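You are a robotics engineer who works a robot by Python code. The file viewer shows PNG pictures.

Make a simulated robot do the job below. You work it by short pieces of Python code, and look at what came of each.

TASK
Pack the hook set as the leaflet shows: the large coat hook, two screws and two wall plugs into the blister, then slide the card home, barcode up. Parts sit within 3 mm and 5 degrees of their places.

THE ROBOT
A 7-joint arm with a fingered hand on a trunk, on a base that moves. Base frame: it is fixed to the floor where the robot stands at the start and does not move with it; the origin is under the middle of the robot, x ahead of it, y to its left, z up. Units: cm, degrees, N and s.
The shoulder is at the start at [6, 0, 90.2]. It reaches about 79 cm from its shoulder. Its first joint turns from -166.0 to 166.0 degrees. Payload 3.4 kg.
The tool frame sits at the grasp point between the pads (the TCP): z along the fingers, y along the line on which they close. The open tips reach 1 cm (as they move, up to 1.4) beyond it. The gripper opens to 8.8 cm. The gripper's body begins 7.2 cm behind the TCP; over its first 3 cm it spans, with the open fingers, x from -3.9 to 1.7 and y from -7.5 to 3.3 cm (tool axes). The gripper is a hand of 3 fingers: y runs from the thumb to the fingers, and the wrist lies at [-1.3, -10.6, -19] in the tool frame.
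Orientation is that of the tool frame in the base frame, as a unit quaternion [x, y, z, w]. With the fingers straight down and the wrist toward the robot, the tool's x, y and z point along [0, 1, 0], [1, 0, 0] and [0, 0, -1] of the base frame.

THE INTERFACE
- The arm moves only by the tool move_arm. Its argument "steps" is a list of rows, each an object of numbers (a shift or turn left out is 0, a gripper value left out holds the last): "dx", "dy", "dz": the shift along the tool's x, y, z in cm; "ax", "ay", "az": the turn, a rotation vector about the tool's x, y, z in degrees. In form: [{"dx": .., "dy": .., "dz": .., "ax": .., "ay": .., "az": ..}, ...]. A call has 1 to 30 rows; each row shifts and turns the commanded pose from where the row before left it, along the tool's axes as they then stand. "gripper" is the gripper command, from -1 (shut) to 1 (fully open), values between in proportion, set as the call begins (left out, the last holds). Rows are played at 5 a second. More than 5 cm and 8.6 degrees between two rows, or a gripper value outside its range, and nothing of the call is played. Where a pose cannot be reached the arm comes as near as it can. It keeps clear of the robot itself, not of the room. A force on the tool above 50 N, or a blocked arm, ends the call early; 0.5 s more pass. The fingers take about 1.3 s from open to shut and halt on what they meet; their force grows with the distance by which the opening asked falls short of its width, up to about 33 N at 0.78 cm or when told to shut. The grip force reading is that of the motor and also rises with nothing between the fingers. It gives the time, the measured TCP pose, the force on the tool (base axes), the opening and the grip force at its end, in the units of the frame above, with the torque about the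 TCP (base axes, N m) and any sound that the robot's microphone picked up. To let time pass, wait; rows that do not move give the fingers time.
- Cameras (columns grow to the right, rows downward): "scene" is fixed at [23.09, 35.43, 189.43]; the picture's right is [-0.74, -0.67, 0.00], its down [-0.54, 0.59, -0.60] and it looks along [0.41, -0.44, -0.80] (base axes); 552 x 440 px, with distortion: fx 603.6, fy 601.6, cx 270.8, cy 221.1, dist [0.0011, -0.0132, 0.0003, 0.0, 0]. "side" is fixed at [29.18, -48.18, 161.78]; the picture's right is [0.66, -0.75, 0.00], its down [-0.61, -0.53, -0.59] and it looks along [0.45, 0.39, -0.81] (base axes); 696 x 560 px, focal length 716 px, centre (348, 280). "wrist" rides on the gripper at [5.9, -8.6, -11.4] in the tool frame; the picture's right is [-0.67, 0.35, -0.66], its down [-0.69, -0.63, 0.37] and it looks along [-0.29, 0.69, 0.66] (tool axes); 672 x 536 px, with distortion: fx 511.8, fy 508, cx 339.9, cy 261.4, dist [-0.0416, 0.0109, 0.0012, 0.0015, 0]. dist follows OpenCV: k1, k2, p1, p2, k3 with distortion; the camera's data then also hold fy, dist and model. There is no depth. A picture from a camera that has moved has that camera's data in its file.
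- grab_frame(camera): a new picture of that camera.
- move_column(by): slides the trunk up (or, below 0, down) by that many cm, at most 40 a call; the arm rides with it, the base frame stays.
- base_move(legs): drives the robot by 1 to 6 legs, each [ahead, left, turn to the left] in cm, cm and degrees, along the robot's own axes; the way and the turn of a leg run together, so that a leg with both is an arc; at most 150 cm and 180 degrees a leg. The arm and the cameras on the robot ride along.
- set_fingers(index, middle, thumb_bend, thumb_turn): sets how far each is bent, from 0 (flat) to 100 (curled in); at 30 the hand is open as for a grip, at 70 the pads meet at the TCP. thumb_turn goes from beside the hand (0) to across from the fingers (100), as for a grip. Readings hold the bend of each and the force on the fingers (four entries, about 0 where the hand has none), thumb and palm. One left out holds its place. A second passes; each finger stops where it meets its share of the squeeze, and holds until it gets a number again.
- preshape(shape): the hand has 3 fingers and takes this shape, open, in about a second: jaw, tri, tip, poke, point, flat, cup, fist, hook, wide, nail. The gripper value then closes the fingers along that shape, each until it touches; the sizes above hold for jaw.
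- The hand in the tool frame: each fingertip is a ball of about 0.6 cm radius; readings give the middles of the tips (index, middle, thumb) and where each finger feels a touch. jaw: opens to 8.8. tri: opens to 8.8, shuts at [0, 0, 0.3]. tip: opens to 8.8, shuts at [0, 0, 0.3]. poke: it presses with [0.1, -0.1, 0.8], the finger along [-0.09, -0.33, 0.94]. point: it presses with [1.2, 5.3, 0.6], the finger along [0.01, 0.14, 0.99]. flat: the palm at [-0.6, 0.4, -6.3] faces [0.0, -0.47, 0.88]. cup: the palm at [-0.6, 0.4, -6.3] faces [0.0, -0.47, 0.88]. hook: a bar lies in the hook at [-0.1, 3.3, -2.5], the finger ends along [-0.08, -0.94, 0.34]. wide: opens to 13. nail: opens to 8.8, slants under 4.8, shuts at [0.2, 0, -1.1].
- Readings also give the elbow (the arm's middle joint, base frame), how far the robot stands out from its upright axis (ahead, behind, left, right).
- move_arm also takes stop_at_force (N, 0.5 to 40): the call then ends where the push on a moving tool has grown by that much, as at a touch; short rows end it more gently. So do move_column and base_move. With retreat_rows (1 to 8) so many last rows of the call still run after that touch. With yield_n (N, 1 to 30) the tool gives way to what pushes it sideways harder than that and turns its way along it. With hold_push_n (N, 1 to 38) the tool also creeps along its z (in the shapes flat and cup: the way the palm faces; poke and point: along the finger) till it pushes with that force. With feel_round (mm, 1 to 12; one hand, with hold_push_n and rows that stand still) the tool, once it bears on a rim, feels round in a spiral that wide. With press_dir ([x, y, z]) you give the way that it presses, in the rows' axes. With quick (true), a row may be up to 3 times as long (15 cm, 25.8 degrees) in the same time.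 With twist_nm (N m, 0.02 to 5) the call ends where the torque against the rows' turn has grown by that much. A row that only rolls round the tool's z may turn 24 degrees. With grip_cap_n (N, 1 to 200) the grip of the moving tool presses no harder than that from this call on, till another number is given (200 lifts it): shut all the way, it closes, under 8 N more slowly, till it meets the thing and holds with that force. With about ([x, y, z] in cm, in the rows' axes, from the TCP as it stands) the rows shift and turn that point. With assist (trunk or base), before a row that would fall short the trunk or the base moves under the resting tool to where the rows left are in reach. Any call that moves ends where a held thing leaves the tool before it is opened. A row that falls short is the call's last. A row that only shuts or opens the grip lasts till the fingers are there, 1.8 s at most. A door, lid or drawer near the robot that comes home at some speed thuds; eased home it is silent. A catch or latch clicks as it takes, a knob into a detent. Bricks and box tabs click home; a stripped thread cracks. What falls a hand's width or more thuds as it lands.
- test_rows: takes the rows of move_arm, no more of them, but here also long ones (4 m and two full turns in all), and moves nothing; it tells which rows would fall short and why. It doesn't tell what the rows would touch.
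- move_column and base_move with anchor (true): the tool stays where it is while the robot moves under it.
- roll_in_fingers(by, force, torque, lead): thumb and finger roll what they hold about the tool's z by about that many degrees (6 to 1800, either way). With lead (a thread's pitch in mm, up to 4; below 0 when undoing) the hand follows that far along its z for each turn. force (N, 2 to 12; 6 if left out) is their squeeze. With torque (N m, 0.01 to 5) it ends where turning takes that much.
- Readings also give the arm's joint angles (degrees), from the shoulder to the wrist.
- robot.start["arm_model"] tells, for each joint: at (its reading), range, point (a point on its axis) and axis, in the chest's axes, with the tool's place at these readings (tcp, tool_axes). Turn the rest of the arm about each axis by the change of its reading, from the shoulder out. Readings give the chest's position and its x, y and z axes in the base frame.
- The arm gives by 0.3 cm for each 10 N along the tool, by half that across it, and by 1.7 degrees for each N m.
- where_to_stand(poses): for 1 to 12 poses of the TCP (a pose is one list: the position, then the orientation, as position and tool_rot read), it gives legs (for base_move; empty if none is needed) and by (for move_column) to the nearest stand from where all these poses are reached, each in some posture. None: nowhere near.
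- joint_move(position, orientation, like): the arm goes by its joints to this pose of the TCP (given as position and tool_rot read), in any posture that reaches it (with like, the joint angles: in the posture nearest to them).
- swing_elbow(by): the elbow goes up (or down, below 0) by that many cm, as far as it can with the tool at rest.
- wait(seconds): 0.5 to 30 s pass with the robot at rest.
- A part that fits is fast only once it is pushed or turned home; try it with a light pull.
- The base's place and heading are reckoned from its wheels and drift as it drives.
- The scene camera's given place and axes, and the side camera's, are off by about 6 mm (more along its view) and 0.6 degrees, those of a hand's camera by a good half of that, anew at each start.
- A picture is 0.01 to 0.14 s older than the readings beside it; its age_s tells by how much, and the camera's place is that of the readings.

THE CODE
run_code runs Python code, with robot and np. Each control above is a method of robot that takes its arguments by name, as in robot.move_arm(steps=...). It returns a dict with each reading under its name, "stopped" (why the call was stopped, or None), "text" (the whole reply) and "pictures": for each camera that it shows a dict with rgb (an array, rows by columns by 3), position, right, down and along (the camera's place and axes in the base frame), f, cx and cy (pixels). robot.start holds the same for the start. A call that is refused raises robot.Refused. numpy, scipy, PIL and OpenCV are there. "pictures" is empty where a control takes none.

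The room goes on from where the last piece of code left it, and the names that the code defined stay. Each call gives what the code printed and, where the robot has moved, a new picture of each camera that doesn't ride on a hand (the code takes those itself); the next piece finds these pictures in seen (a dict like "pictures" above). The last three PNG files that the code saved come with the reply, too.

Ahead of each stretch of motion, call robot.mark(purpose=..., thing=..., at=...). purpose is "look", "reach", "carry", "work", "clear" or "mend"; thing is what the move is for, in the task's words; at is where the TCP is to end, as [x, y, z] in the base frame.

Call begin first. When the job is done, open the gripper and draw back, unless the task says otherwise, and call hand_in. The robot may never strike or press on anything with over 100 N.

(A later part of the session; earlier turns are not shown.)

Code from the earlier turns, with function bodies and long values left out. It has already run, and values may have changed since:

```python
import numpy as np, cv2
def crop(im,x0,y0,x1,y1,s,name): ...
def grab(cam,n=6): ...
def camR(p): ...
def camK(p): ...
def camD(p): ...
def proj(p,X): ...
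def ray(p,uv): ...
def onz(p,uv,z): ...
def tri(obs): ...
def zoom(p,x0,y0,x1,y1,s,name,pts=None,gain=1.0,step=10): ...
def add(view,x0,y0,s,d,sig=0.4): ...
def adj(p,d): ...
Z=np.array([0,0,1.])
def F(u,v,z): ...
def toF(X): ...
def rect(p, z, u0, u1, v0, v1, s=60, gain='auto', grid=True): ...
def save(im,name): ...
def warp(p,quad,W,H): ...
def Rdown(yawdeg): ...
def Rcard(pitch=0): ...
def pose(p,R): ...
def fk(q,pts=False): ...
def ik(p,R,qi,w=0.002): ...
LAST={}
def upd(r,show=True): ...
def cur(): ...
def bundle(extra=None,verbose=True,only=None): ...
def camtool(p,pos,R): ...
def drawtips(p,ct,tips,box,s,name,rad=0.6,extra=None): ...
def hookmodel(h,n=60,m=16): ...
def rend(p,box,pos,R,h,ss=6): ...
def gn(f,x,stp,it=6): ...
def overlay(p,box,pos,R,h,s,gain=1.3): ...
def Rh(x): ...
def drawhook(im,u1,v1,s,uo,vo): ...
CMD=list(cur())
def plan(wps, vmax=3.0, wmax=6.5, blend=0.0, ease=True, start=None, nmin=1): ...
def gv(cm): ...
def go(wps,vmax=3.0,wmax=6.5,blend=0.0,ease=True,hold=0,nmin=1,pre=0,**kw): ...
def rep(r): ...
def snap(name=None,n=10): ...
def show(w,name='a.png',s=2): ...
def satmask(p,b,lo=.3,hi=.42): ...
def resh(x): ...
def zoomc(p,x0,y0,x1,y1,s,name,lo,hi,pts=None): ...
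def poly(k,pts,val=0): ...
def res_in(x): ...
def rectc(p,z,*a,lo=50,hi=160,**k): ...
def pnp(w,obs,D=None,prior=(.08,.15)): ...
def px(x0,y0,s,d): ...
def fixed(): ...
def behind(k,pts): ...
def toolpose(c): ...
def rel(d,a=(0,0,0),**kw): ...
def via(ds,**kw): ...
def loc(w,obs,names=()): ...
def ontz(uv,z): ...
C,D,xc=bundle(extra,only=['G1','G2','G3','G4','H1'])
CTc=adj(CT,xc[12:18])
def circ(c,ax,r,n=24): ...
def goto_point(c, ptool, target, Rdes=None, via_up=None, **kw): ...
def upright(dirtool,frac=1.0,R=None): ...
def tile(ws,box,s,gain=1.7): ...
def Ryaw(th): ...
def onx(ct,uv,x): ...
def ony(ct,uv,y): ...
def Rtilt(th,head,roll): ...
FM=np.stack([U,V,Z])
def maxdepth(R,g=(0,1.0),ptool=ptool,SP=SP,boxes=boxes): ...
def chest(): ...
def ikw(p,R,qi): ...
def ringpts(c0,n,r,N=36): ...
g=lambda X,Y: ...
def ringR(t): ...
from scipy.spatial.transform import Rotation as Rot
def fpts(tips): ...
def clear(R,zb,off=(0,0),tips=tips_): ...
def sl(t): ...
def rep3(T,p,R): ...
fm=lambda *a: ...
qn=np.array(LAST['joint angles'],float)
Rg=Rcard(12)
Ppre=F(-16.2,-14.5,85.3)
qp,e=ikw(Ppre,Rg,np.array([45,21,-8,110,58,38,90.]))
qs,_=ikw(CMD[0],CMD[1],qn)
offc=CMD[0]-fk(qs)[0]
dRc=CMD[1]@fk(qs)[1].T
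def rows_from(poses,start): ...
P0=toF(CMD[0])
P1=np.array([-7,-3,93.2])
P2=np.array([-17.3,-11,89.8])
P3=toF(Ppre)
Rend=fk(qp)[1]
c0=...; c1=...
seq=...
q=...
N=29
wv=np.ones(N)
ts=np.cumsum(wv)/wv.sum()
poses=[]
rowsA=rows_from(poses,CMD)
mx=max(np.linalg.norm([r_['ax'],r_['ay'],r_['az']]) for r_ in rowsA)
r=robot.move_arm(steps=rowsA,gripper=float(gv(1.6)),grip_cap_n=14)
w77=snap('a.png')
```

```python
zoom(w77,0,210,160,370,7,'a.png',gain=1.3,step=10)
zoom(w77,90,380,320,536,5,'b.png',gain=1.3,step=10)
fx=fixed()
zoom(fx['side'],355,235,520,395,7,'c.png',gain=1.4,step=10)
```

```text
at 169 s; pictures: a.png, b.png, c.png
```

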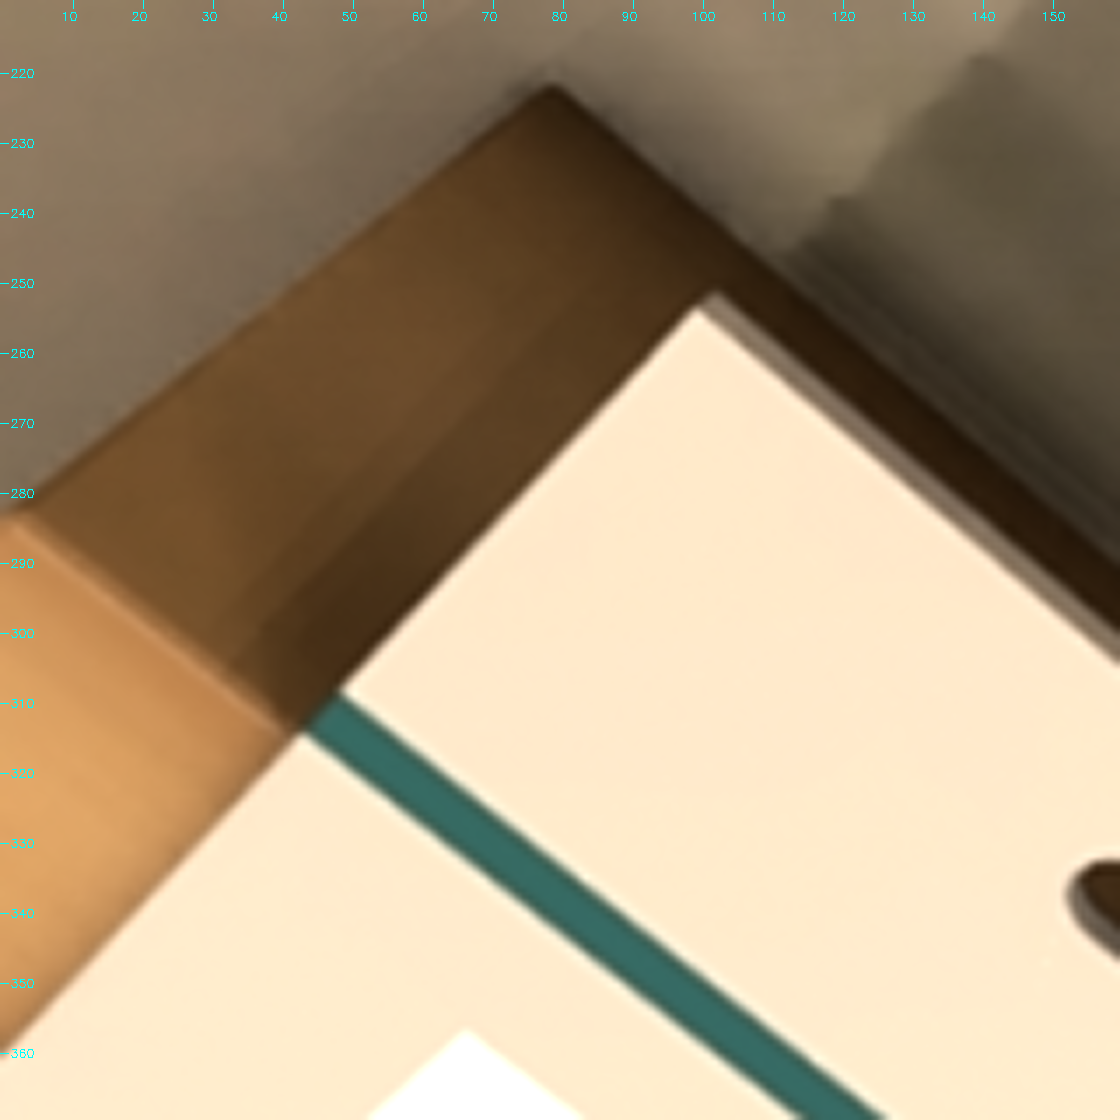

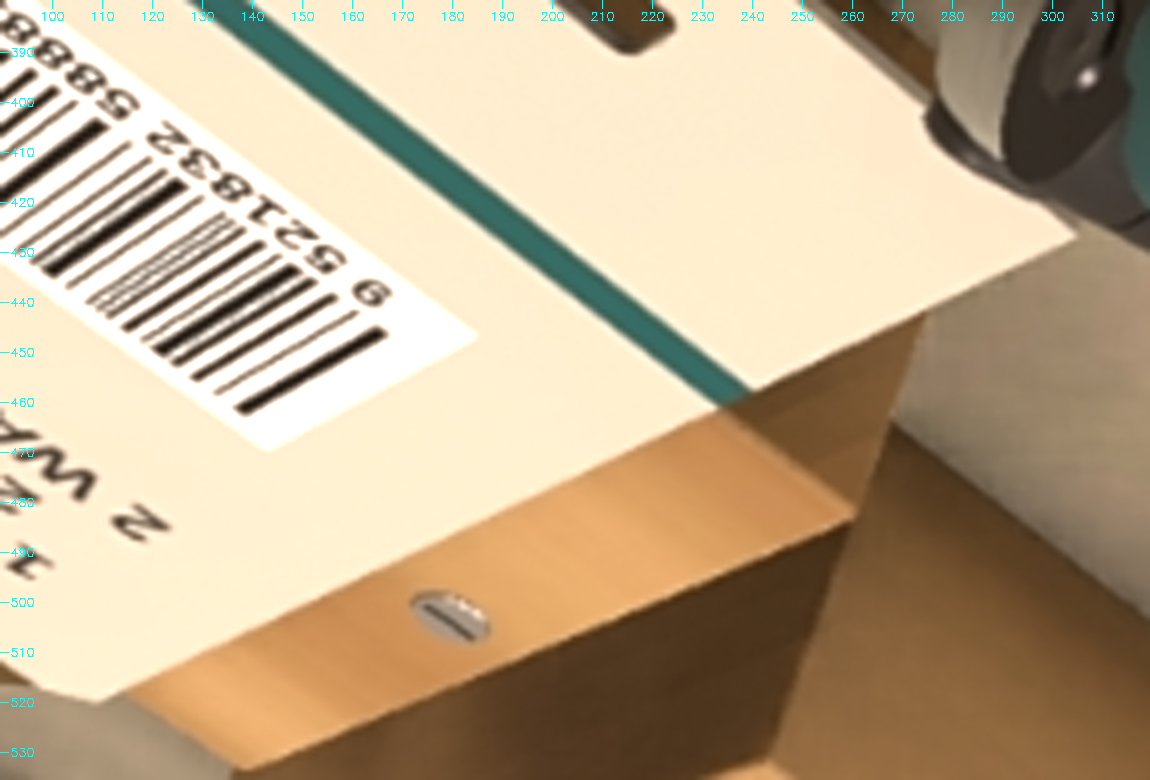

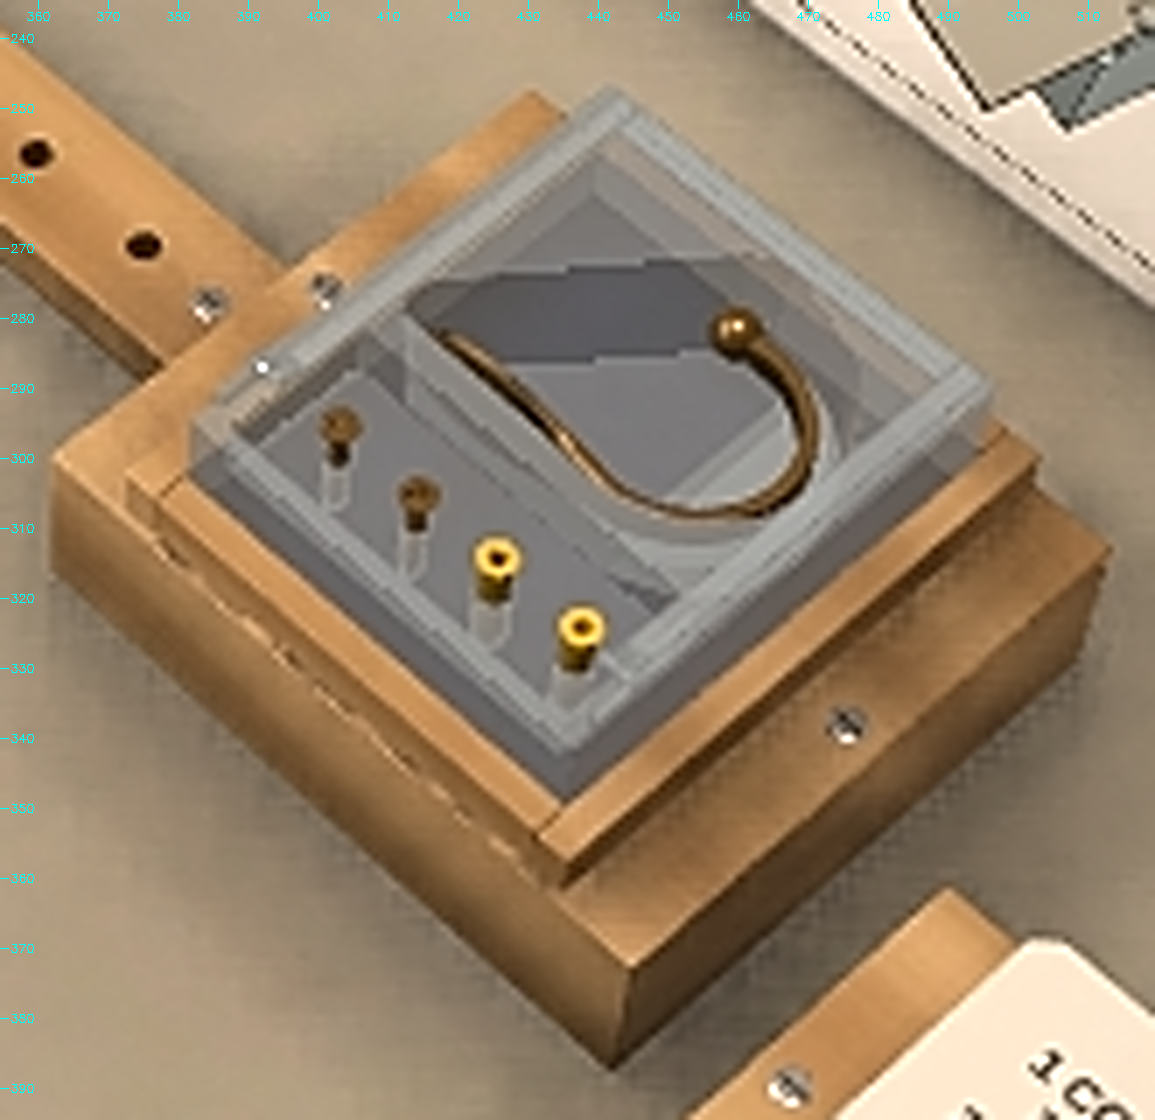

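```python
o=px(0,210,7,{'cnr':(697,310),'dnr':(22,511),'dnr0':(553,82)})
cb=px(0,210,7,{'x':(717,290)})['x']
o.update(px(90,380,5,{'cnl':(1076,236),'dnl':(853,516),'dfl':(243,770),'cL':(451,617)}))
D['dnr0']=F(-8.0,-22.69,80.3)
c77=loc(w77,o)
pv,Rv=c77['tool']
print(toF(pv),Rot.from_matrix(CMD[1].T@Rv).as_rotvec(degrees=True))
for k,uv in list(o.items())+[('c1',px(90,380,5,{'x':(98,703)})['x']),('c2',px(90,380,5,{'x':(35,690)})['x'])]:
    z={'dnr0':80.3}.get(k,84.75 if k[0]=='c' and k!='cL' else 84.6)
    print(k,toF(onz(c77,uv,z)).round(2))
top=onz(c77,o['cnr'],84.75)
for t in (0.08,0.1,0.12,0.15,0.2): print(t,proj(c77,top-Z*t),cb)
so=px(405,350,6,{'cnl':(82,574),'cnr':(437,920),'ball':(240,987)})
for k in ('cnl','cnr'): 
    X,e=tri([(c77,o[k]),(C['side'],so[k])]); print(k,toF(X),e)
X,e=tri([(c77,g(486,409)),(C['side'],so['ball'])]); print('ball',toF(X),e, np.linalg.norm(X-np.array(c77['position']))*75.5/510)
```

```text
pnp [-0.06  0.04  0.13  0.14  0.16  0.45] [ 0.3  0.1  0.  -0.7 -1.   0.9  0.1  0.  -0.6 -0.8  0.5  0.  -0.   0.5]
vision tool [-16.23 -14.53  85.28] [-6.0000e-02  1.1360e+02  1.3958e+02] read [-16.28 -14.58  85.27]
[-16.22903424 -14.52581899  85.28425635] [ 0.28108299  0.00613883 -0.04919629]
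cnr [-12.51 -20.94  84.75]
dnr [ -8.04 -22.64  84.6 ]
dnr0 [ -8.08 -22.68  80.3 ]
cnl [-12.53 -11.97  84.75]
dnl [ -8.02 -10.3   84.6 ]
dfl [  2.04 -10.27  84.6 ]
cL [ -2.95 -11.    84.6 ]
c1 [  2.24 -11.91  84.75]
c2 [  2.79 -12.39  84.75]
0.08 [[100.59559628 252.39723692]] (101.92857142857143, 250.92857142857144)
0.1 [[100.97472493 252.05190669]] (101.92857142857143, 250.92857142857144)
0.12 [[101.35309276 251.70728783]] (101.92857142857143, 250.92857142857144)
0.15 [[101.91922282 251.19168871]] (101.92857142857143, 250.92857142857144)
0.2 [[102.85900025 250.33588371]] (101.92857142857143, 250.92857142857144)
cnl [-12.47923293 -11.94281161  84.70460991] [array([-0.1, -0. ]), array([-0., -0.])]
cnr [-12.58963053 -20.94137345  84.81527418] [array([-0.2, -0.3]), array([-0. , -0.1])]
ball [-14.87530615 -18.77998977  80.94134936] [array([0.4, 0.6]), array([0.1, 0.2])] 2.710534199002526
at 169 s; pictures: none, as the robot has not moved
```

```python
r=go([(F(-13.9,-14.93,84.8),Rg),(F(-10.57,-14.98,84.76),Rg)],0.9,3.0,blend=1.0)
if r['stopped'] is None and np.linalg.norm(r['wrist_force'])<3:
    r=upd(robot.move_arm(steps=[{}]*3,gripper=-1,grip_cap_n=14))
w78=snap('a.png'); show(w78,'a.png',2)
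```

```text
stopped None t 171.3 pos [ 60.01 -34.97  84.68] F [-10.7  -15.04  84.68] err [-0.13 -0.05 -0.08] [ 0.06  0.18 -0.21]
{'wrist_force': [-0.4, 0.5, 1.3], 'torque': [-0.02, -0.02, -0.02], 'finger_gap': 1.5, 'grasp_force': 0.0, 'shape': 'tri', 'bend': [63.0, 63.0, 63.0, 100.0], 'finger forces': [0.1, 0.0, 0.0, 0.1, 0.0, 0.0], 'fingertips': [[0.79, 1.42, 0.35], [-0.69, 1.49, 0.3], [-0.06, -1.53, 0.33]], 'joint angles': [42.4, 22.2, -11.1, 101.1, 55.9, 39.9, 95.2], 'elbow': [27.95, -9.28, 113.2], "joints allow a turn about the tool's z of": [130.0, -30.0], 'chest position': [12.81, 0.13, 90.15]}
{'stopped': None, 'clock': 173.5, 'position': [60.08, -34.91, 84.61], 'tool_rot': [-0.519, 0.577, -0.468, 0.423], 'wrist_force': [-0.6, 0.4, 0.6], 'mean force': [-0.1, 0.19, 0.58], 'torque': [0.02, -0.14, 0.03], 'finger_gap': 0.02, 'grasp_force': 14.1, 'shape': 'tri', 'bend': [69.0, 71.0, 70.0, 100.0], 'finger forces': [10.4, 5.9, 0.0, 0.1, 17.4, 0.0], 'fingertips': [[0.68, 0.16, 0.2], [-0.62, 0.15, 0.35], [-0.08, -0.77, 0.27]], 'touch': [[0.58, 0.02, -1.1], [-0.52, -0.07, 0.18], [0.05, -0.31, 0.38]], 'joint angles': [42.5, 22.1, -10.9, 101.5, 56.4, 39.7, 94.7], 'elbow': [27.95, -9.28, 113.2], "joints allow a turn about the tool's z of": [130.0, -30.0], 'robot x, y, heading': [12.88, 0.16, -0.2], 'chest position': [12.8, 0.14, 90.15]}
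at 173 s; pictures: scene, side, a.png
```

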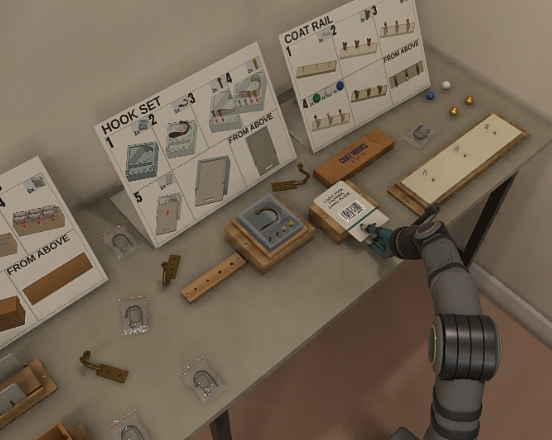

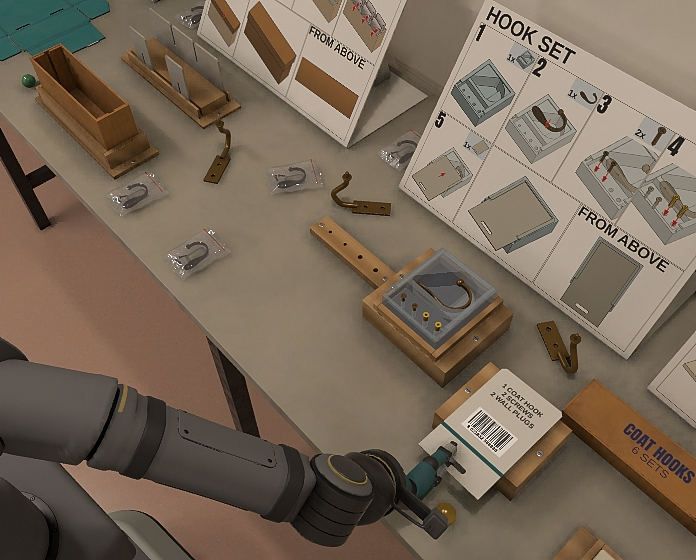

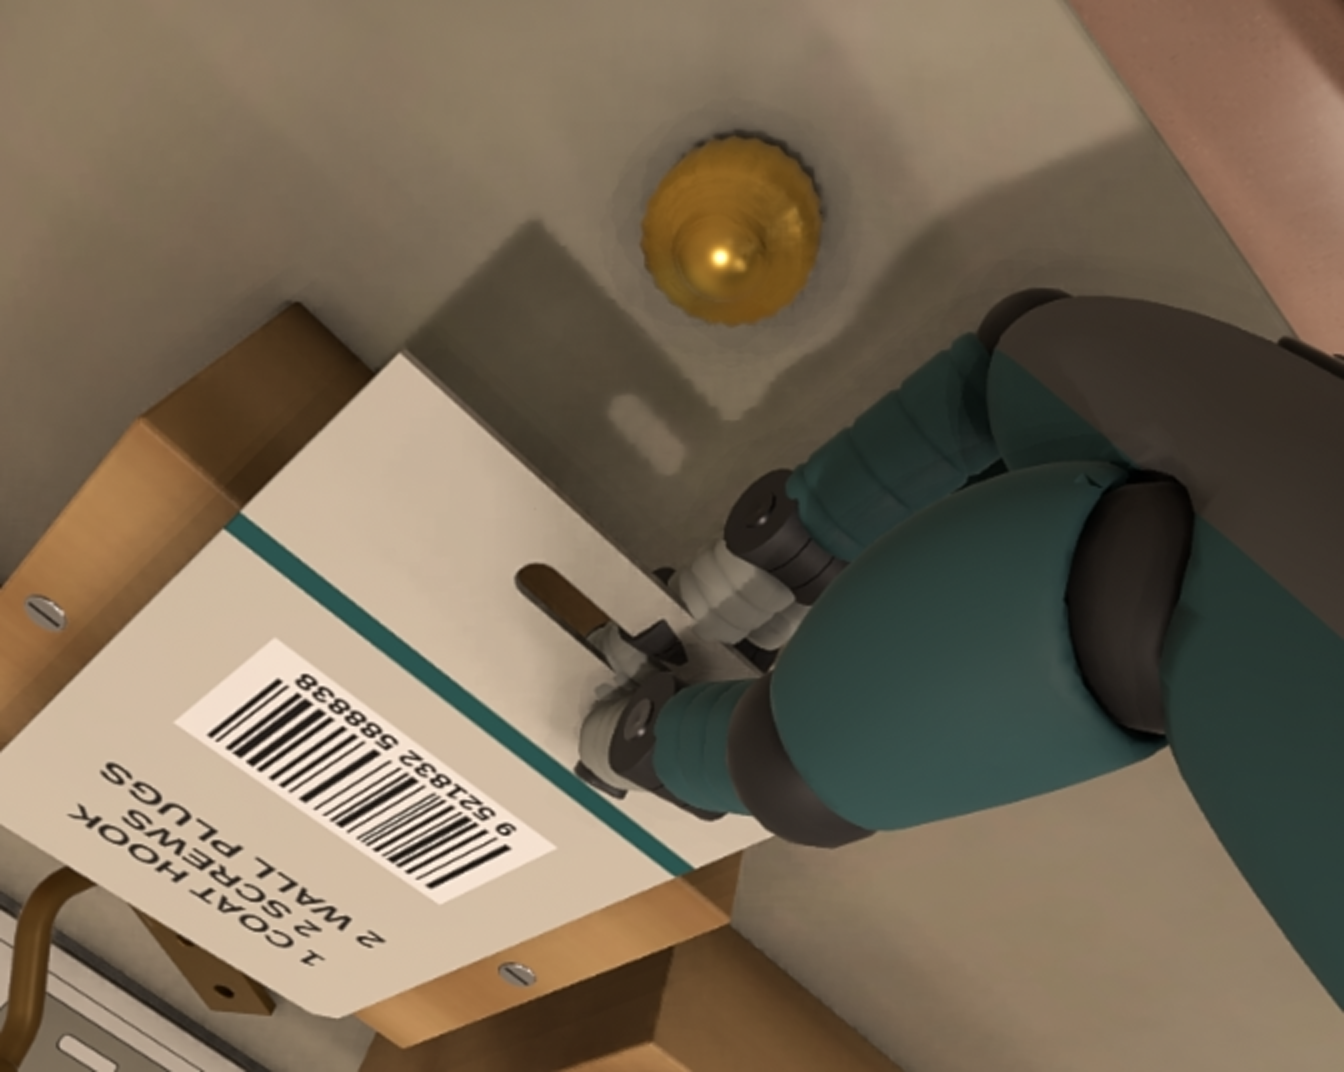

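```python
zoom(w78,240,220,420,430,6,'a.png',gain=1.6,step=10)
zoom(w78,0,140,220,340,5,'b.png',gain=1.3,step=10)
zoom(w78,120,380,400,536,4,'c.png',gain=1.3,step=10)
print(w78['std'] if np.ndim(w78['std'])==0 else np.mean(w78['std']))
print(LAST['text'])
```

```text
4.2680645
clock: 173.5
position: [60.08, -34.91, 84.61]
tool_rot: [-0.519, 0.577, -0.468, 0.423]
wrist_force: [-0.6, 0.4, 0.6]
mean force: [-0.1, 0.19, 0.58]
torque: [0.02, -0.14, 0.03]
finger_gap: 0.02
grasp_force: 14.1
shape: tri
bend: [69.0, 71.0, 70.0, 100.0]
finger forces: [10.4, 5.9, 0.0, 0.1, 17.4, 0.0]
fingertips: [[0.68, 0.16, 0.2], [-0.62, 0.15, 0.35], [-0.08, -0.77, 0.27]]
touch: [[0.58, 0.02, -1.1], [-0.52, -0.07, 0.18], [0.05, -0.31, 0.38]]
joint angles: [42.5, 22.1, -10.9, 101.5, 56.4, 39.7, 94.7]
elbow: [27.95, -9.28, 113.2]
joints allow a turn about the tool's z of: [130.0, -30.0]
trunk travel left (down, up): [-37.5, 21.5]
robot x, y, heading: [12.88, 0.16, -0.2]
stands out: [48.7, 25.9, 24.0, 41.5]
chest position: [12.8, 0.14, 90.15]
chest axes: [[1.0, -0.0012, 0.0005], [0.0012, 1.0, 0.0], [-0.0005, 0.0, 1.0]]
at 173 s; pictures: a.png, b.png, c.png
```

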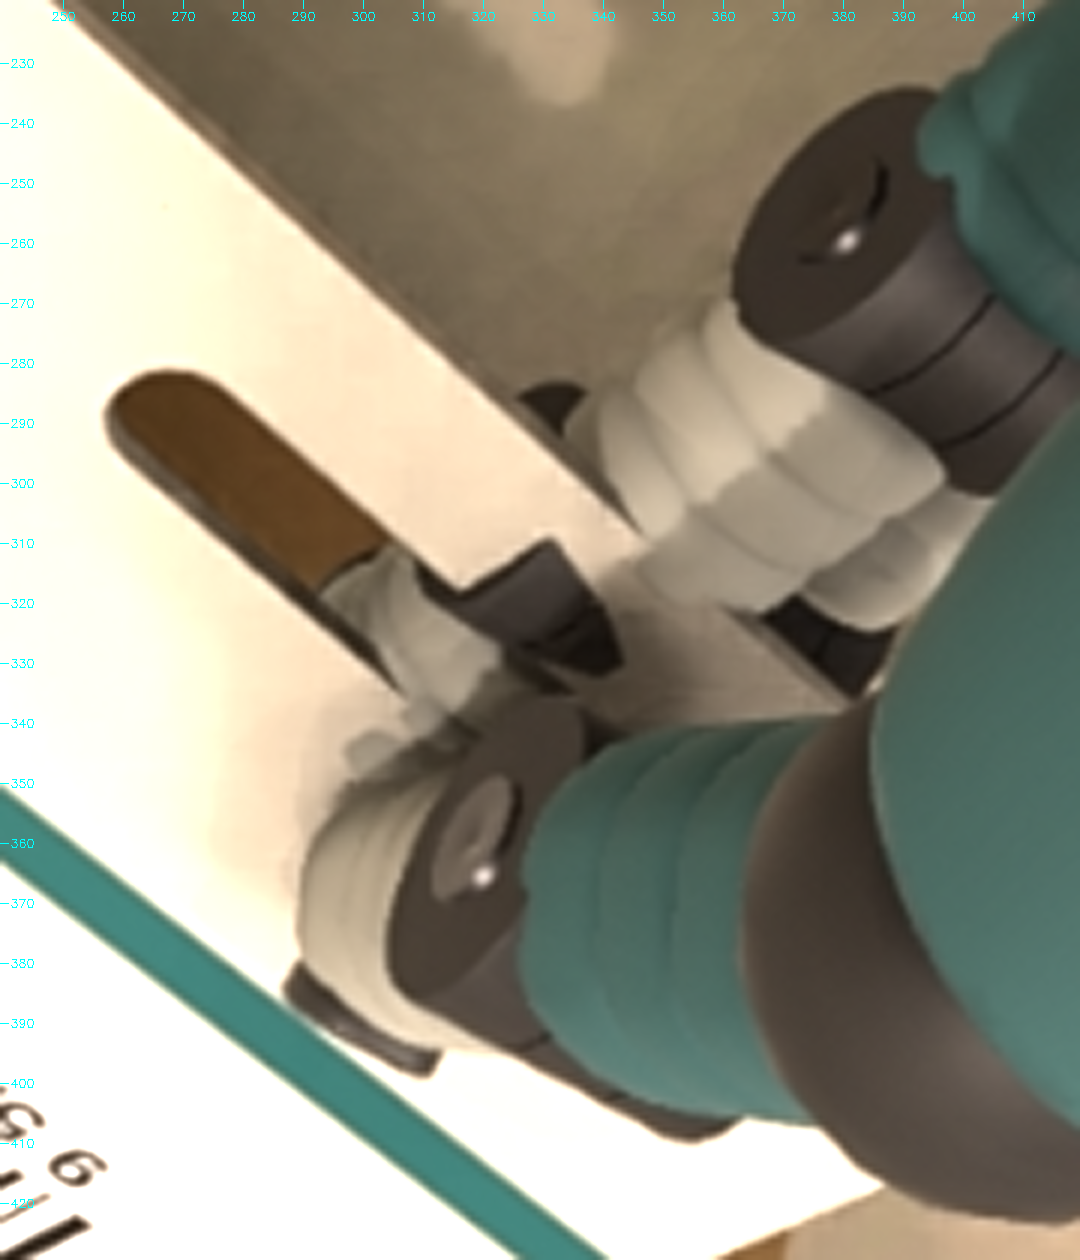

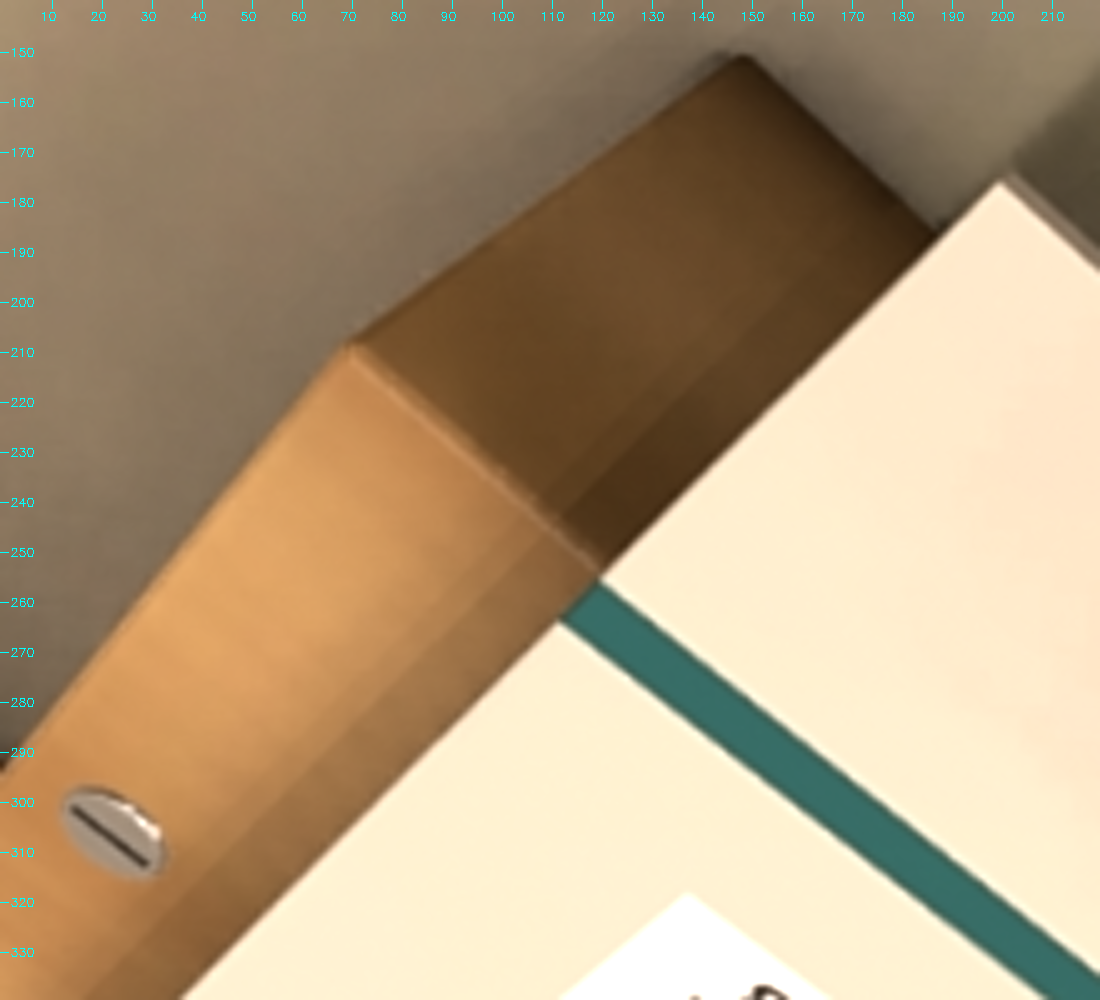

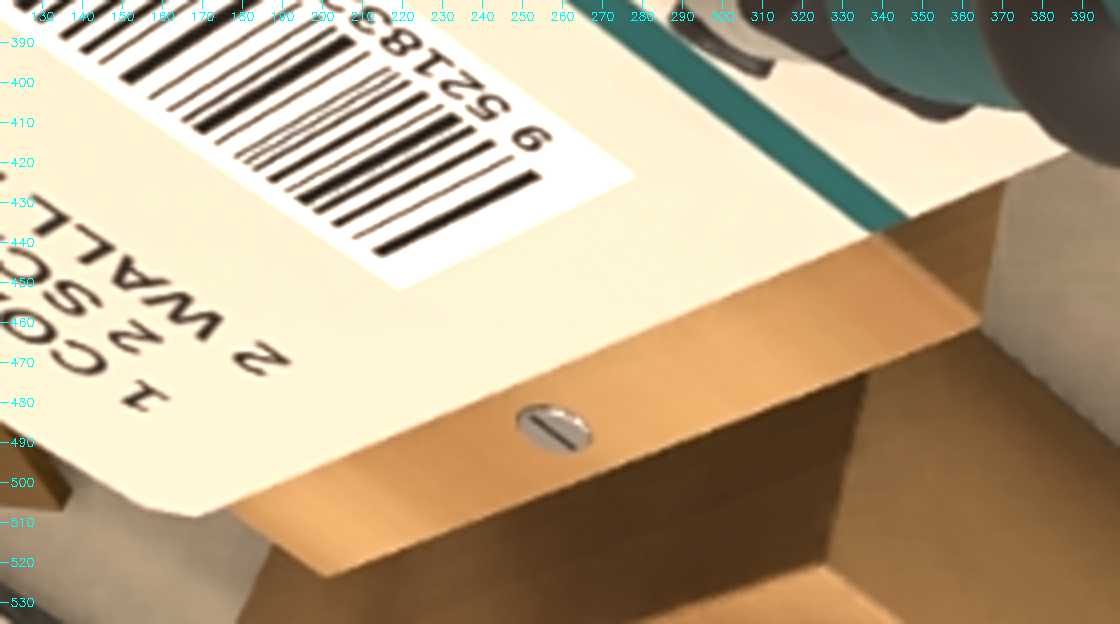

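```python
from scipy.optimize import least_squares
m=px(0,210,7,{'cnr':(697,310),'srn':(340,689),'srf':(302,733),'Lnr':(466,1028)})
m.update(px(90,380,5,{'cnl':(1076,236),'sln':(754,391),'slf':(718,408),'Lnl':(480,336),'Lfl':(269,453),'c1':(98,703),'c2':(35,690)}))
m['Lfr']=g(64,778)
CM={k:toF(onz(c77,uv,84.75))-np.array([-12.52,-16.455,84.75]) for k,uv in m.items()}
for k,v in CM.items(): print(k,v.round(2))
```

```text
cnr [ 0.01 -4.48  0.  ]
srn [ 3.77 -4.51  0.  ]
srf [ 4.26 -4.5   0.  ]
Lnr [ 5.43 -2.89  0.  ]
cnl [-0.01  4.48  0.  ]
sln [3.74 4.5  0.  ]
slf [4.21 4.5  0.  ]
Lnl [5.4  2.89 0.  ]
Lfl [8.78 2.92 0.  ]
c1 [14.76  4.54  0.  ]
c2 [15.31  4.07  0.  ]
Lfr [ 8.74 -2.88  0.  ]
at 173 s; pictures: none, as the robot has not moved
```

```python
CM=dict(cnr=(0,-4.5),cnl=(0,4.5),srn=(3.75,-4.5),srf=(4.25,-4.5),sln=(3.75,4.5),slf=(4.25,4.5),Lnr=(5.41,-2.9),Lnl=(5.41,2.9),Lfl=(8.75,2.9),Lfr=(8.75,-2.9),c1=(14.68,4.5),c2=(15.15,4.05),c3=(15.15,-4.05),c4=(14.68,-4.5))
CM={k:np.array([a,b,0.]) for k,(a,b) in CM.items()}
# card frame (a along length, b left, n up) in tool frame at nominal: a=+z, b=-x, n=-y
Rn=np.array([[0,-1,0],[0,0,-1],[1,0,0]],float)
def cardfit(obs,cam=None):
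    cam=cam or CTc
    ks=list(obs); P=np.array([CM[k] for k in ks]); uv=np.array([obs[k] for k in ks])
    def f(x):
        R=Rn@Rot.from_rotvec(x[3:]).as_matrix()
        return (proj(cam,P@R.T+x[:3])-uv).ravel()
    s=least_squares(f,np.array([1.4,0,-1.9,0,0,0]))
    R=Rn@Rot.from_rotvec(s.x[3:]).as_matrix()
    print('card origin in tool',s.x[:3].round(2),'roll,pitch(nose down+),yaw',np.degrees(s.x[3:]).round(2),'res',s.fun.round(1))
    return s.x[:3],R
m=px(0,140,5,{'cnr':(1000,183),'srn':(601,579),'srf':(559,619),'Lnr':(687,892)})
m.update(px(120,380,4,{'sln':(911,217),'slf':(872,233),'Lnl':(636,175),'Lfl':(401,291),'c1':(196,517),'c2':(135,503)}))
m['Lfr']=g(175,722)
cp,cR=cardfit(m)
o=px(0,140,5,{'dnr':(350,342),'dnr0':(745,55),'cR':(114,833)})
o.update(px(120,380,4,{'dnl':(981,324),'dfl':(329,577),'cL':(555,429)}))
c78=loc(w78,o)
pv,Rv=c78['tool']
def cardF(pv,Rv):
    for k in ('cnl','cnr','c1','c2','c3','c4'): print(k,toF(pv+Rv@(cp+cR@CM[k])).round(2))
    print('roll,pitch,yaw in F',Rot.from_matrix(FM@Rv@cR).as_rotvec(degrees=True).round(2))
cardF(pv,Rv)
for t in LAST['fingertips']+LAST['touch']: print(t,(cR.T@(np.array(t)-cp)).round(2))
```

```text
card origin in tool [ 1.39 -0.02 -1.92] roll,pitch(nose down+),yaw [ -3.56 -11.33  -0.86] res [ 0.4 -0.3  0.3 -0.1 -0.2  0.8  0.1 -0.3  0.1 -0.2 -1.   0.4  0.3  0.2
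 -0.1 -0.5 -0.3 -0.4  1.2  0.6 -0.8 -0.2]
pnp [-0.03  0.01  0.13  0.22  0.    0.17] [ 0.   0.2 -1.9 -0.1  1.4 -0.7 -0.2 -0.6 -0.2  0.3  0.6  1. ]
vision tool [-10.54 -14.88  84.64] [  -0.3  -113.79 -139.34] read [-10.63 -14.98  84.61]
cnl [-12.38 -11.79  84.76]
cnr [-12.45 -20.77  85.3 ]
c1 [  2.3  -11.91  84.72]
c2 [  2.77 -12.36  84.74]
c3 [  2.7  -20.44  85.22]
c4 [  2.23 -20.89  85.25]
roll,pitch,yaw in F [-3.41  0.19 -0.46]
[0.68, 0.16, 0.2] [ 2.03  0.77 -0.54]
[-0.62, 0.15, 0.35] [ 2.17  2.07 -0.48]
[-0.08, -0.77, 0.27] [2.28 1.47 0.4 ]
[0.58, 0.02, -1.1] [ 0.79  0.83 -0.14]
[-0.52, -0.07, 0.18] [ 2.05  1.95 -0.24]
[0.05, -0.31, 0.38] [ 2.3   1.37 -0.08]
at 173 s; pictures: none, as the robot has not moved
```

```python
robot.mark(purpose="carry",thing="card",at=[float(x) for x in F(-14.8,1.45,87.3)])
r=go([(F(-10.6,-15.0,85.9),Rcard(4)),(F(-11.2,-14.2,87.8),Rcard(0)),(F(-12.5,-11,89.3),Rcard(0))],1.0,3.5,blend=1.0,hold=1)
w79=snap('a.png'); show(w79,'a.png',2)
```

```text
stopped None t 175.8 pos [ 58.6  -30.75  89.13] F [-12.53 -10.99  89.13] err [-0.03  0.01 -0.17] [0.12 0.11 0.28]
{'wrist_force': [-0.3, -0.6, -0.2], 'torque': [0.0, 0.03, -0.04], 'finger_gap': 0.02, 'grasp_force': 14.1, 'shape': 'tri', 'bend': [69.0, 71.0, 70.0, 100.0], 'finger forces': [8.4, 6.5, 0.0, 0.0, 14.7, 0.1], 'fingertips': [[0.68, 0.16, 0.2], [-0.8, 0.27, 0.26], [-0.01, -0.62, 0.26]], 'touch': [[0.55, -0.14, 0.39], [-0.83, 0.01, 0.33], [-0.01, -0.21, 0.26]], 'joint angles': [47.5, 9.5, -5.5, 116.6, 74.6, 38.2, 76.9], 'elbow': [23.73, -5.76, 115.12], "joints allow a turn about the tool's z of": [150.0, -20.0], 'chest position': [12.79, 0.14, 90.15]}
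at 176 s; pictures: scene, side, a.png
```

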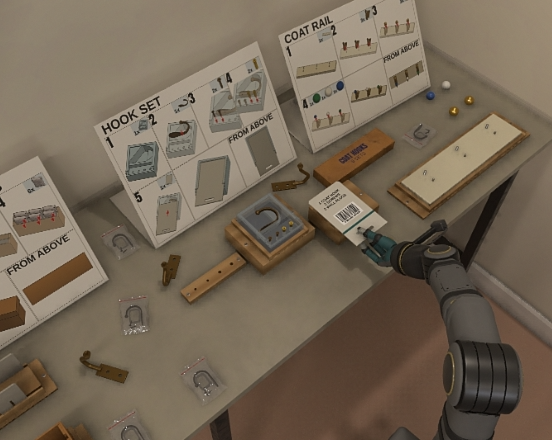

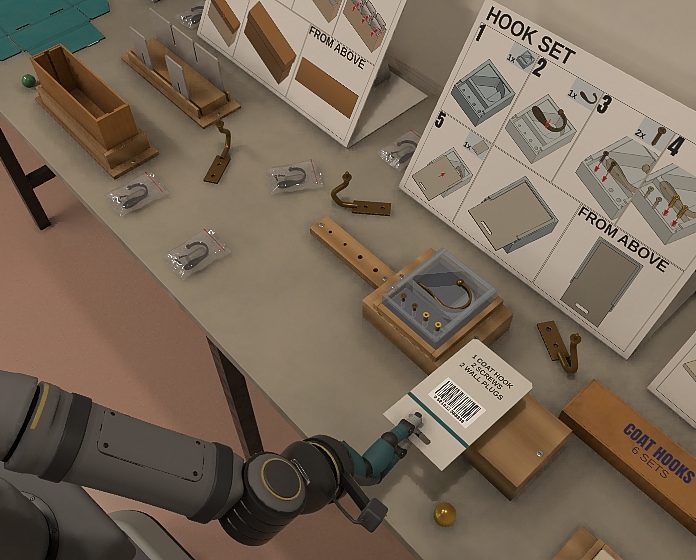

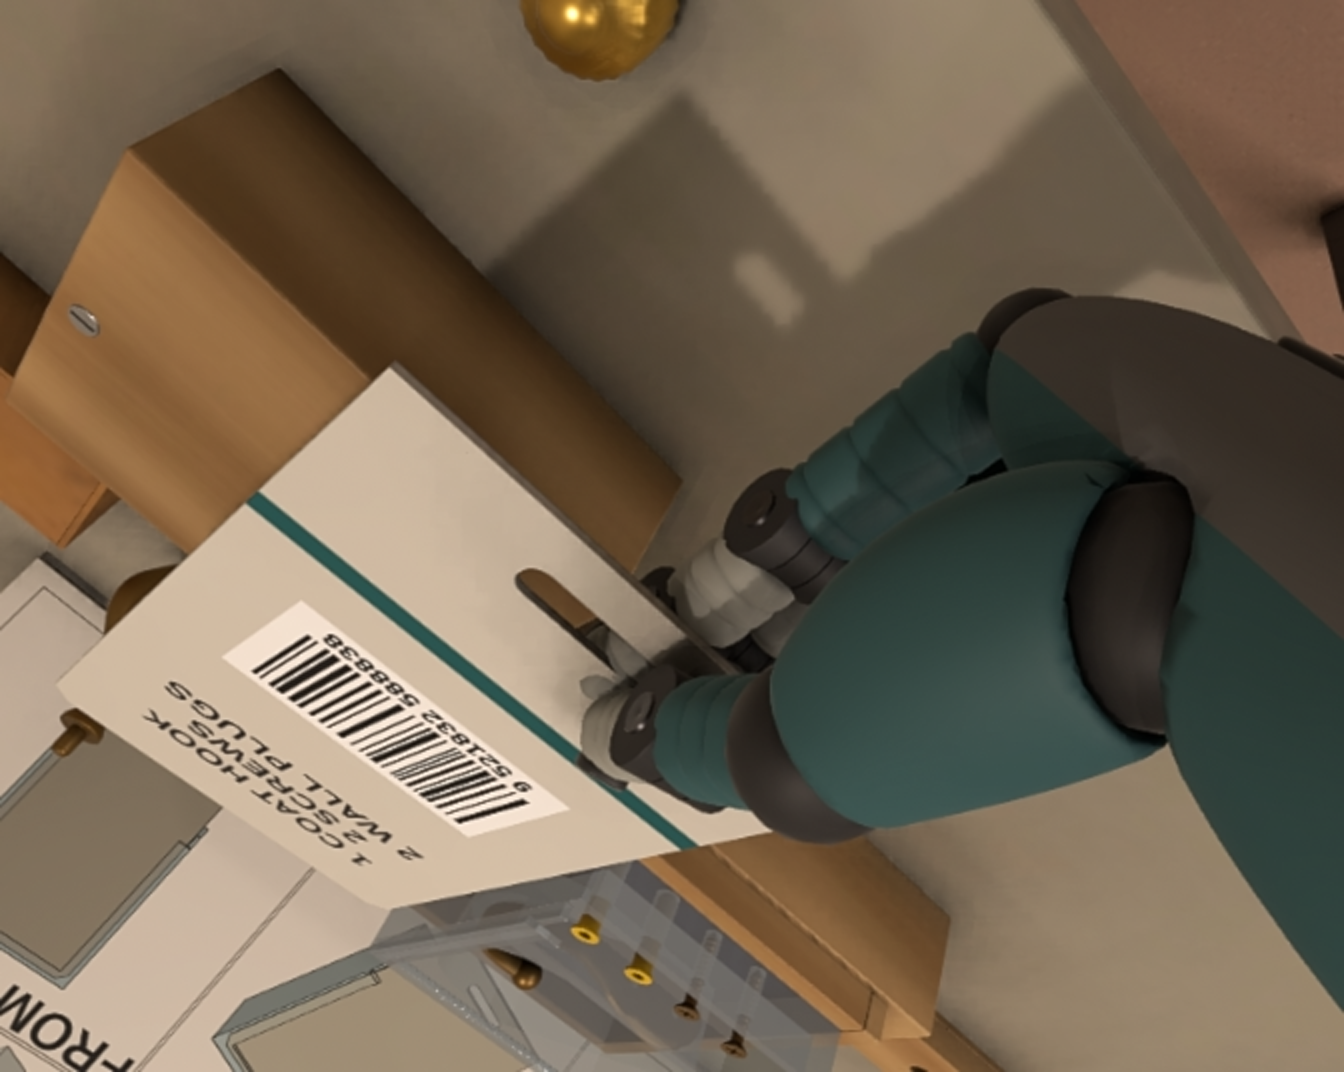

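```python
zoom(w79,15,170,215,380,5,'a.png',gain=1.2,step=10)
zoom(w79,150,370,490,536,4,'b.png',gain=1.3,step=10)
fx79=fixed()
zoom(fx79['side'],370,325,545,485,6,'c.png',gain=1.2,step=10)
```

```text
at 176 s; pictures: a.png, b.png, c.png
```

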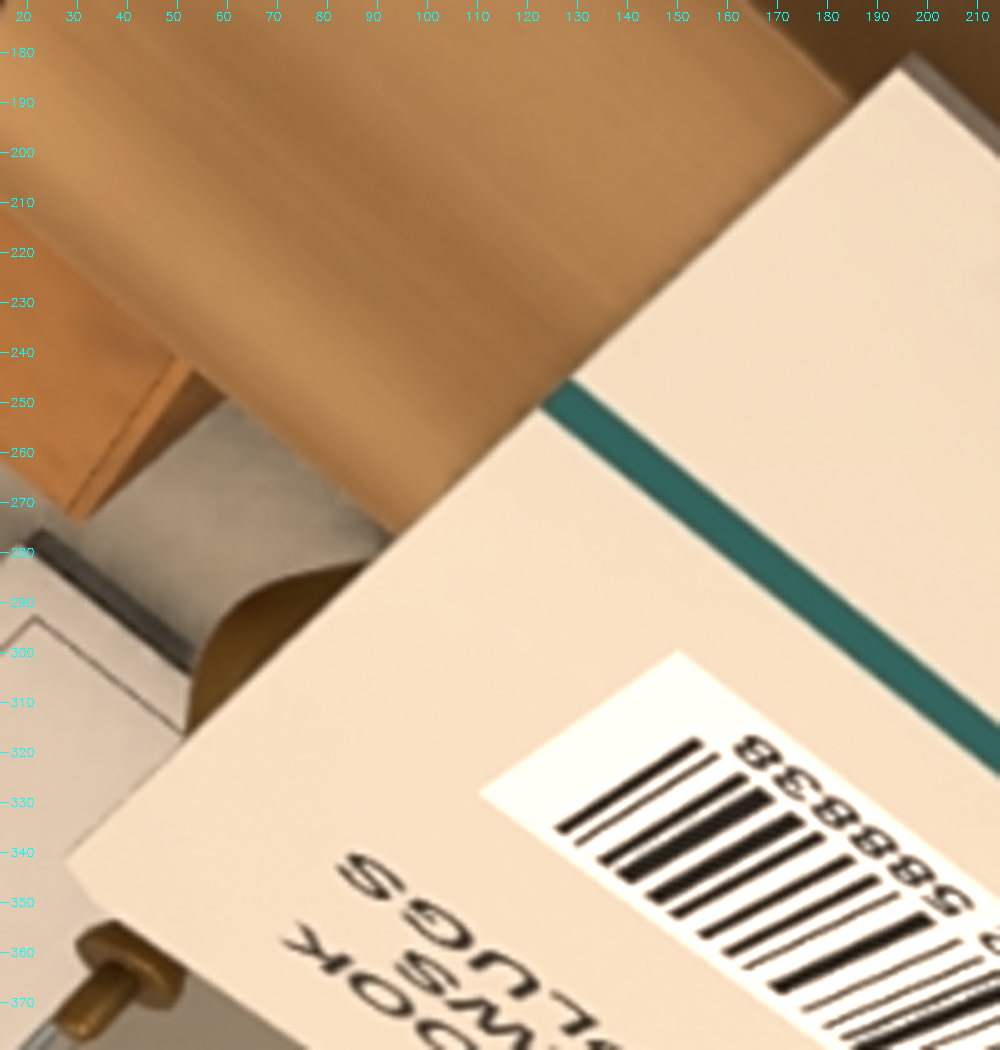

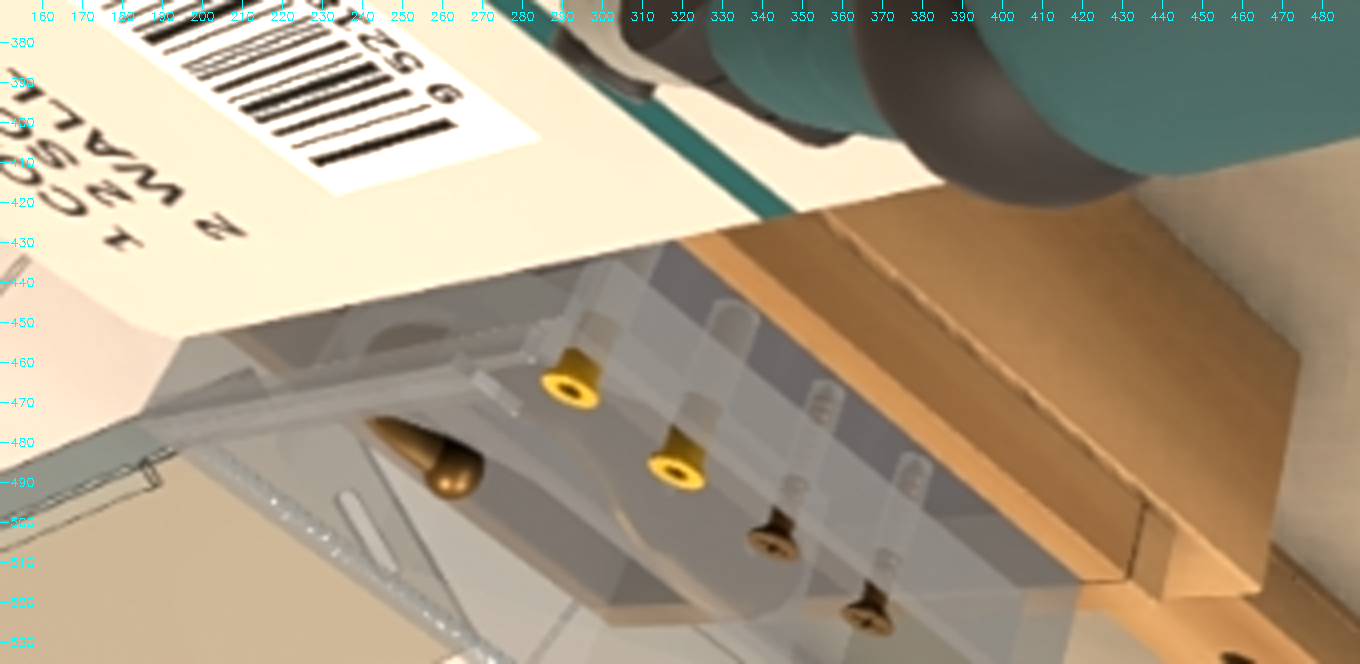

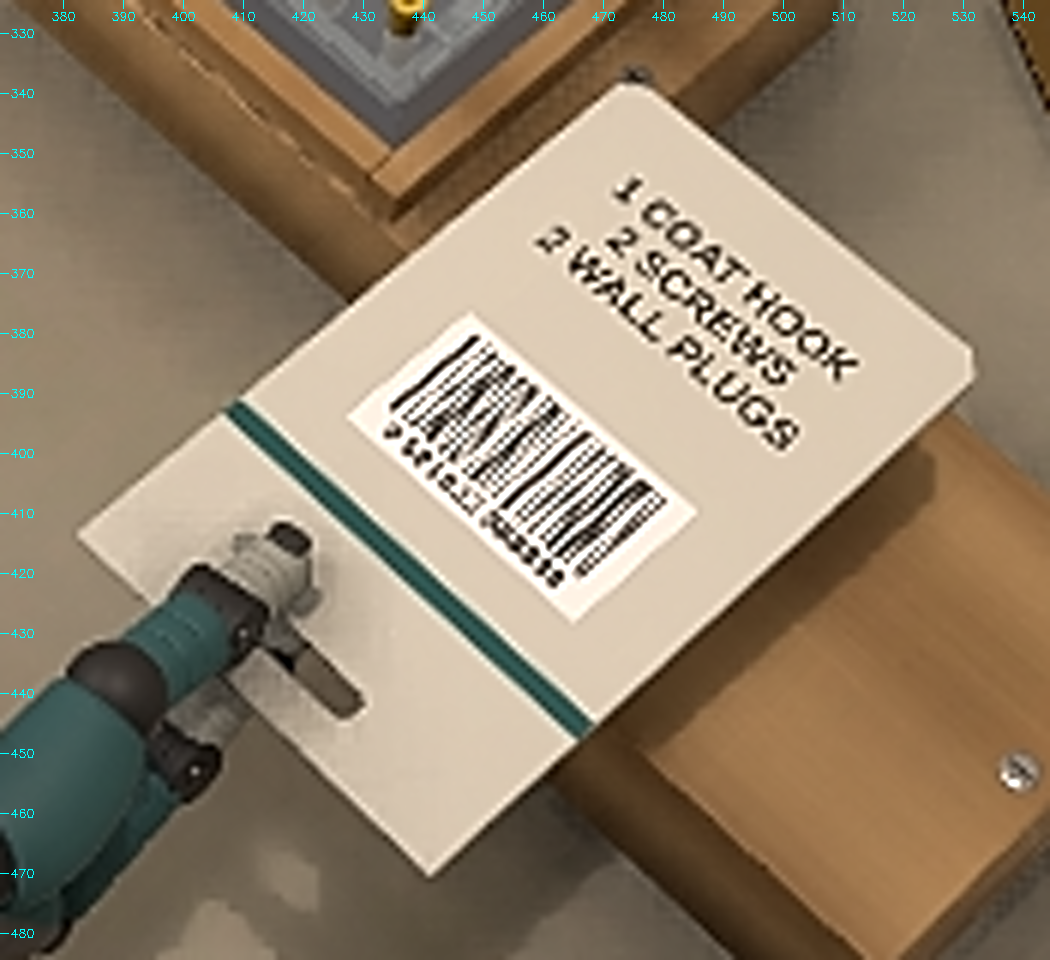

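```python
m=px(15,170,5,{'cnr':(898,68),'srn':(571,376),'srf':(537,408),'Lnr':(679,650),'Lfr':(479,792),'c4':(67,861)})
m.update(px(150,370,4,{'sln':(796,212),'slf':(760,220),'Lnl':(541,139),'Lfl':(339,194),'c1':(186,337)}))
cp,cR=cardfit(m)
o={'dnr':g(130,149),'dnr0':g(280,68),'cR':g(83,320),'dfr':g(8,404),'bnl':px(150,370,4,{'x':(1260,590)})['x'],'bnl0':px(150,370,4,{'x':(1300,354)})['x']}
c79=loc(w79,o)
pv,Rv=c79['tool']; print(toF(pv),Rot.from_matrix(CMD[1].T@Rv).as_rotvec(degrees=True))
cardF(pv,Rv)
so=px(370,325,6,{'cnl':(77,534),'cnr':(430,878),'c1':(622,83),'c2':(648,84),'c3':(970,347),'c4':(975,376),'Lnl':(347,416),'Lfl':(471,312),'Lfr':(698,511),'Lnr':(575,624)})
for k,uv in so.items(): print(k,(proj(C['side'],pv+Rv@(cp+cR@CM[k]))[0]-np.array(uv)).round(1))
for t in LAST['fingertips']+LAST['touch']: print(t,(cR.T@(np.array(t)-cp)).round(2))
```

```text
card origin in tool [ 1.37 -0.33 -1.91] roll,pitch(nose down+),yaw [-3.23  0.39 -1.28] res [-0.6  0.   0.1  0.2  0.   0.4 -0.2 -0.2  0.4 -0.1  0.7 -0.1  0.9 -0.1
 -0.  -0.1  0.6 -0.2 -0.   0.  -2.   0.2]
pnp [ 0.01  0.13  0.05  0.3  -0.18  0.07] [ 0.1 -0.  -1.9  0.6  2.7  0.1 -0.3 -2.9 -0.1 -0.4  0.4  1.2]
vision tool [-12.58 -10.97  89.29] [  0.76 127.29 127.26] read [-12.53 -10.99  89.13]
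[-12.58273269 -10.96986477  89.28551699] [ 0.01201785 -0.34534171  0.33975988]
cnl [-14.42  -7.86  89.38]
cnr [-14.56 -16.85  89.83]
c1 [ 0.26 -8.11 89.29]
c2 [ 0.73 -8.56 89.31]
c3 [  0.6  -16.65  89.72]
c4 [  0.12 -17.09  89.74]
roll,pitch,yaw in F [-2.89  0.37 -0.93]
cnl [-0.1  0.1]
cnr [ 0.4 -0.4]
c1 [-0.6 -0.3]
c2 [ 0.6 -0.4]
c3 [ 0.9 -0.7]
c4 [ 0.5 -0.5]
Lnl [-0.2 -0.2]
Lfl [-0.2 -0.4]
Lfr [ 0.5 -0.2]
Lnr [ 0.3 -0.3]
[0.68, 0.16, 0.2] [ 2.1   0.77 -0.43]
[-0.8, 0.27, 0.26] [ 2.13  2.25 -0.46]
[-0.01, -0.62, 0.26] [2.14 1.41 0.38]
[0.55, -0.14, 0.39] [ 2.28  0.88 -0.13]
[-0.83, 0.01, 0.33] [ 2.19  2.27 -0.2 ]
[-0.01, -0.21, 0.26] [ 2.14  1.44 -0.03]
at 176 s; pictures: none, as the robot has not moved
```

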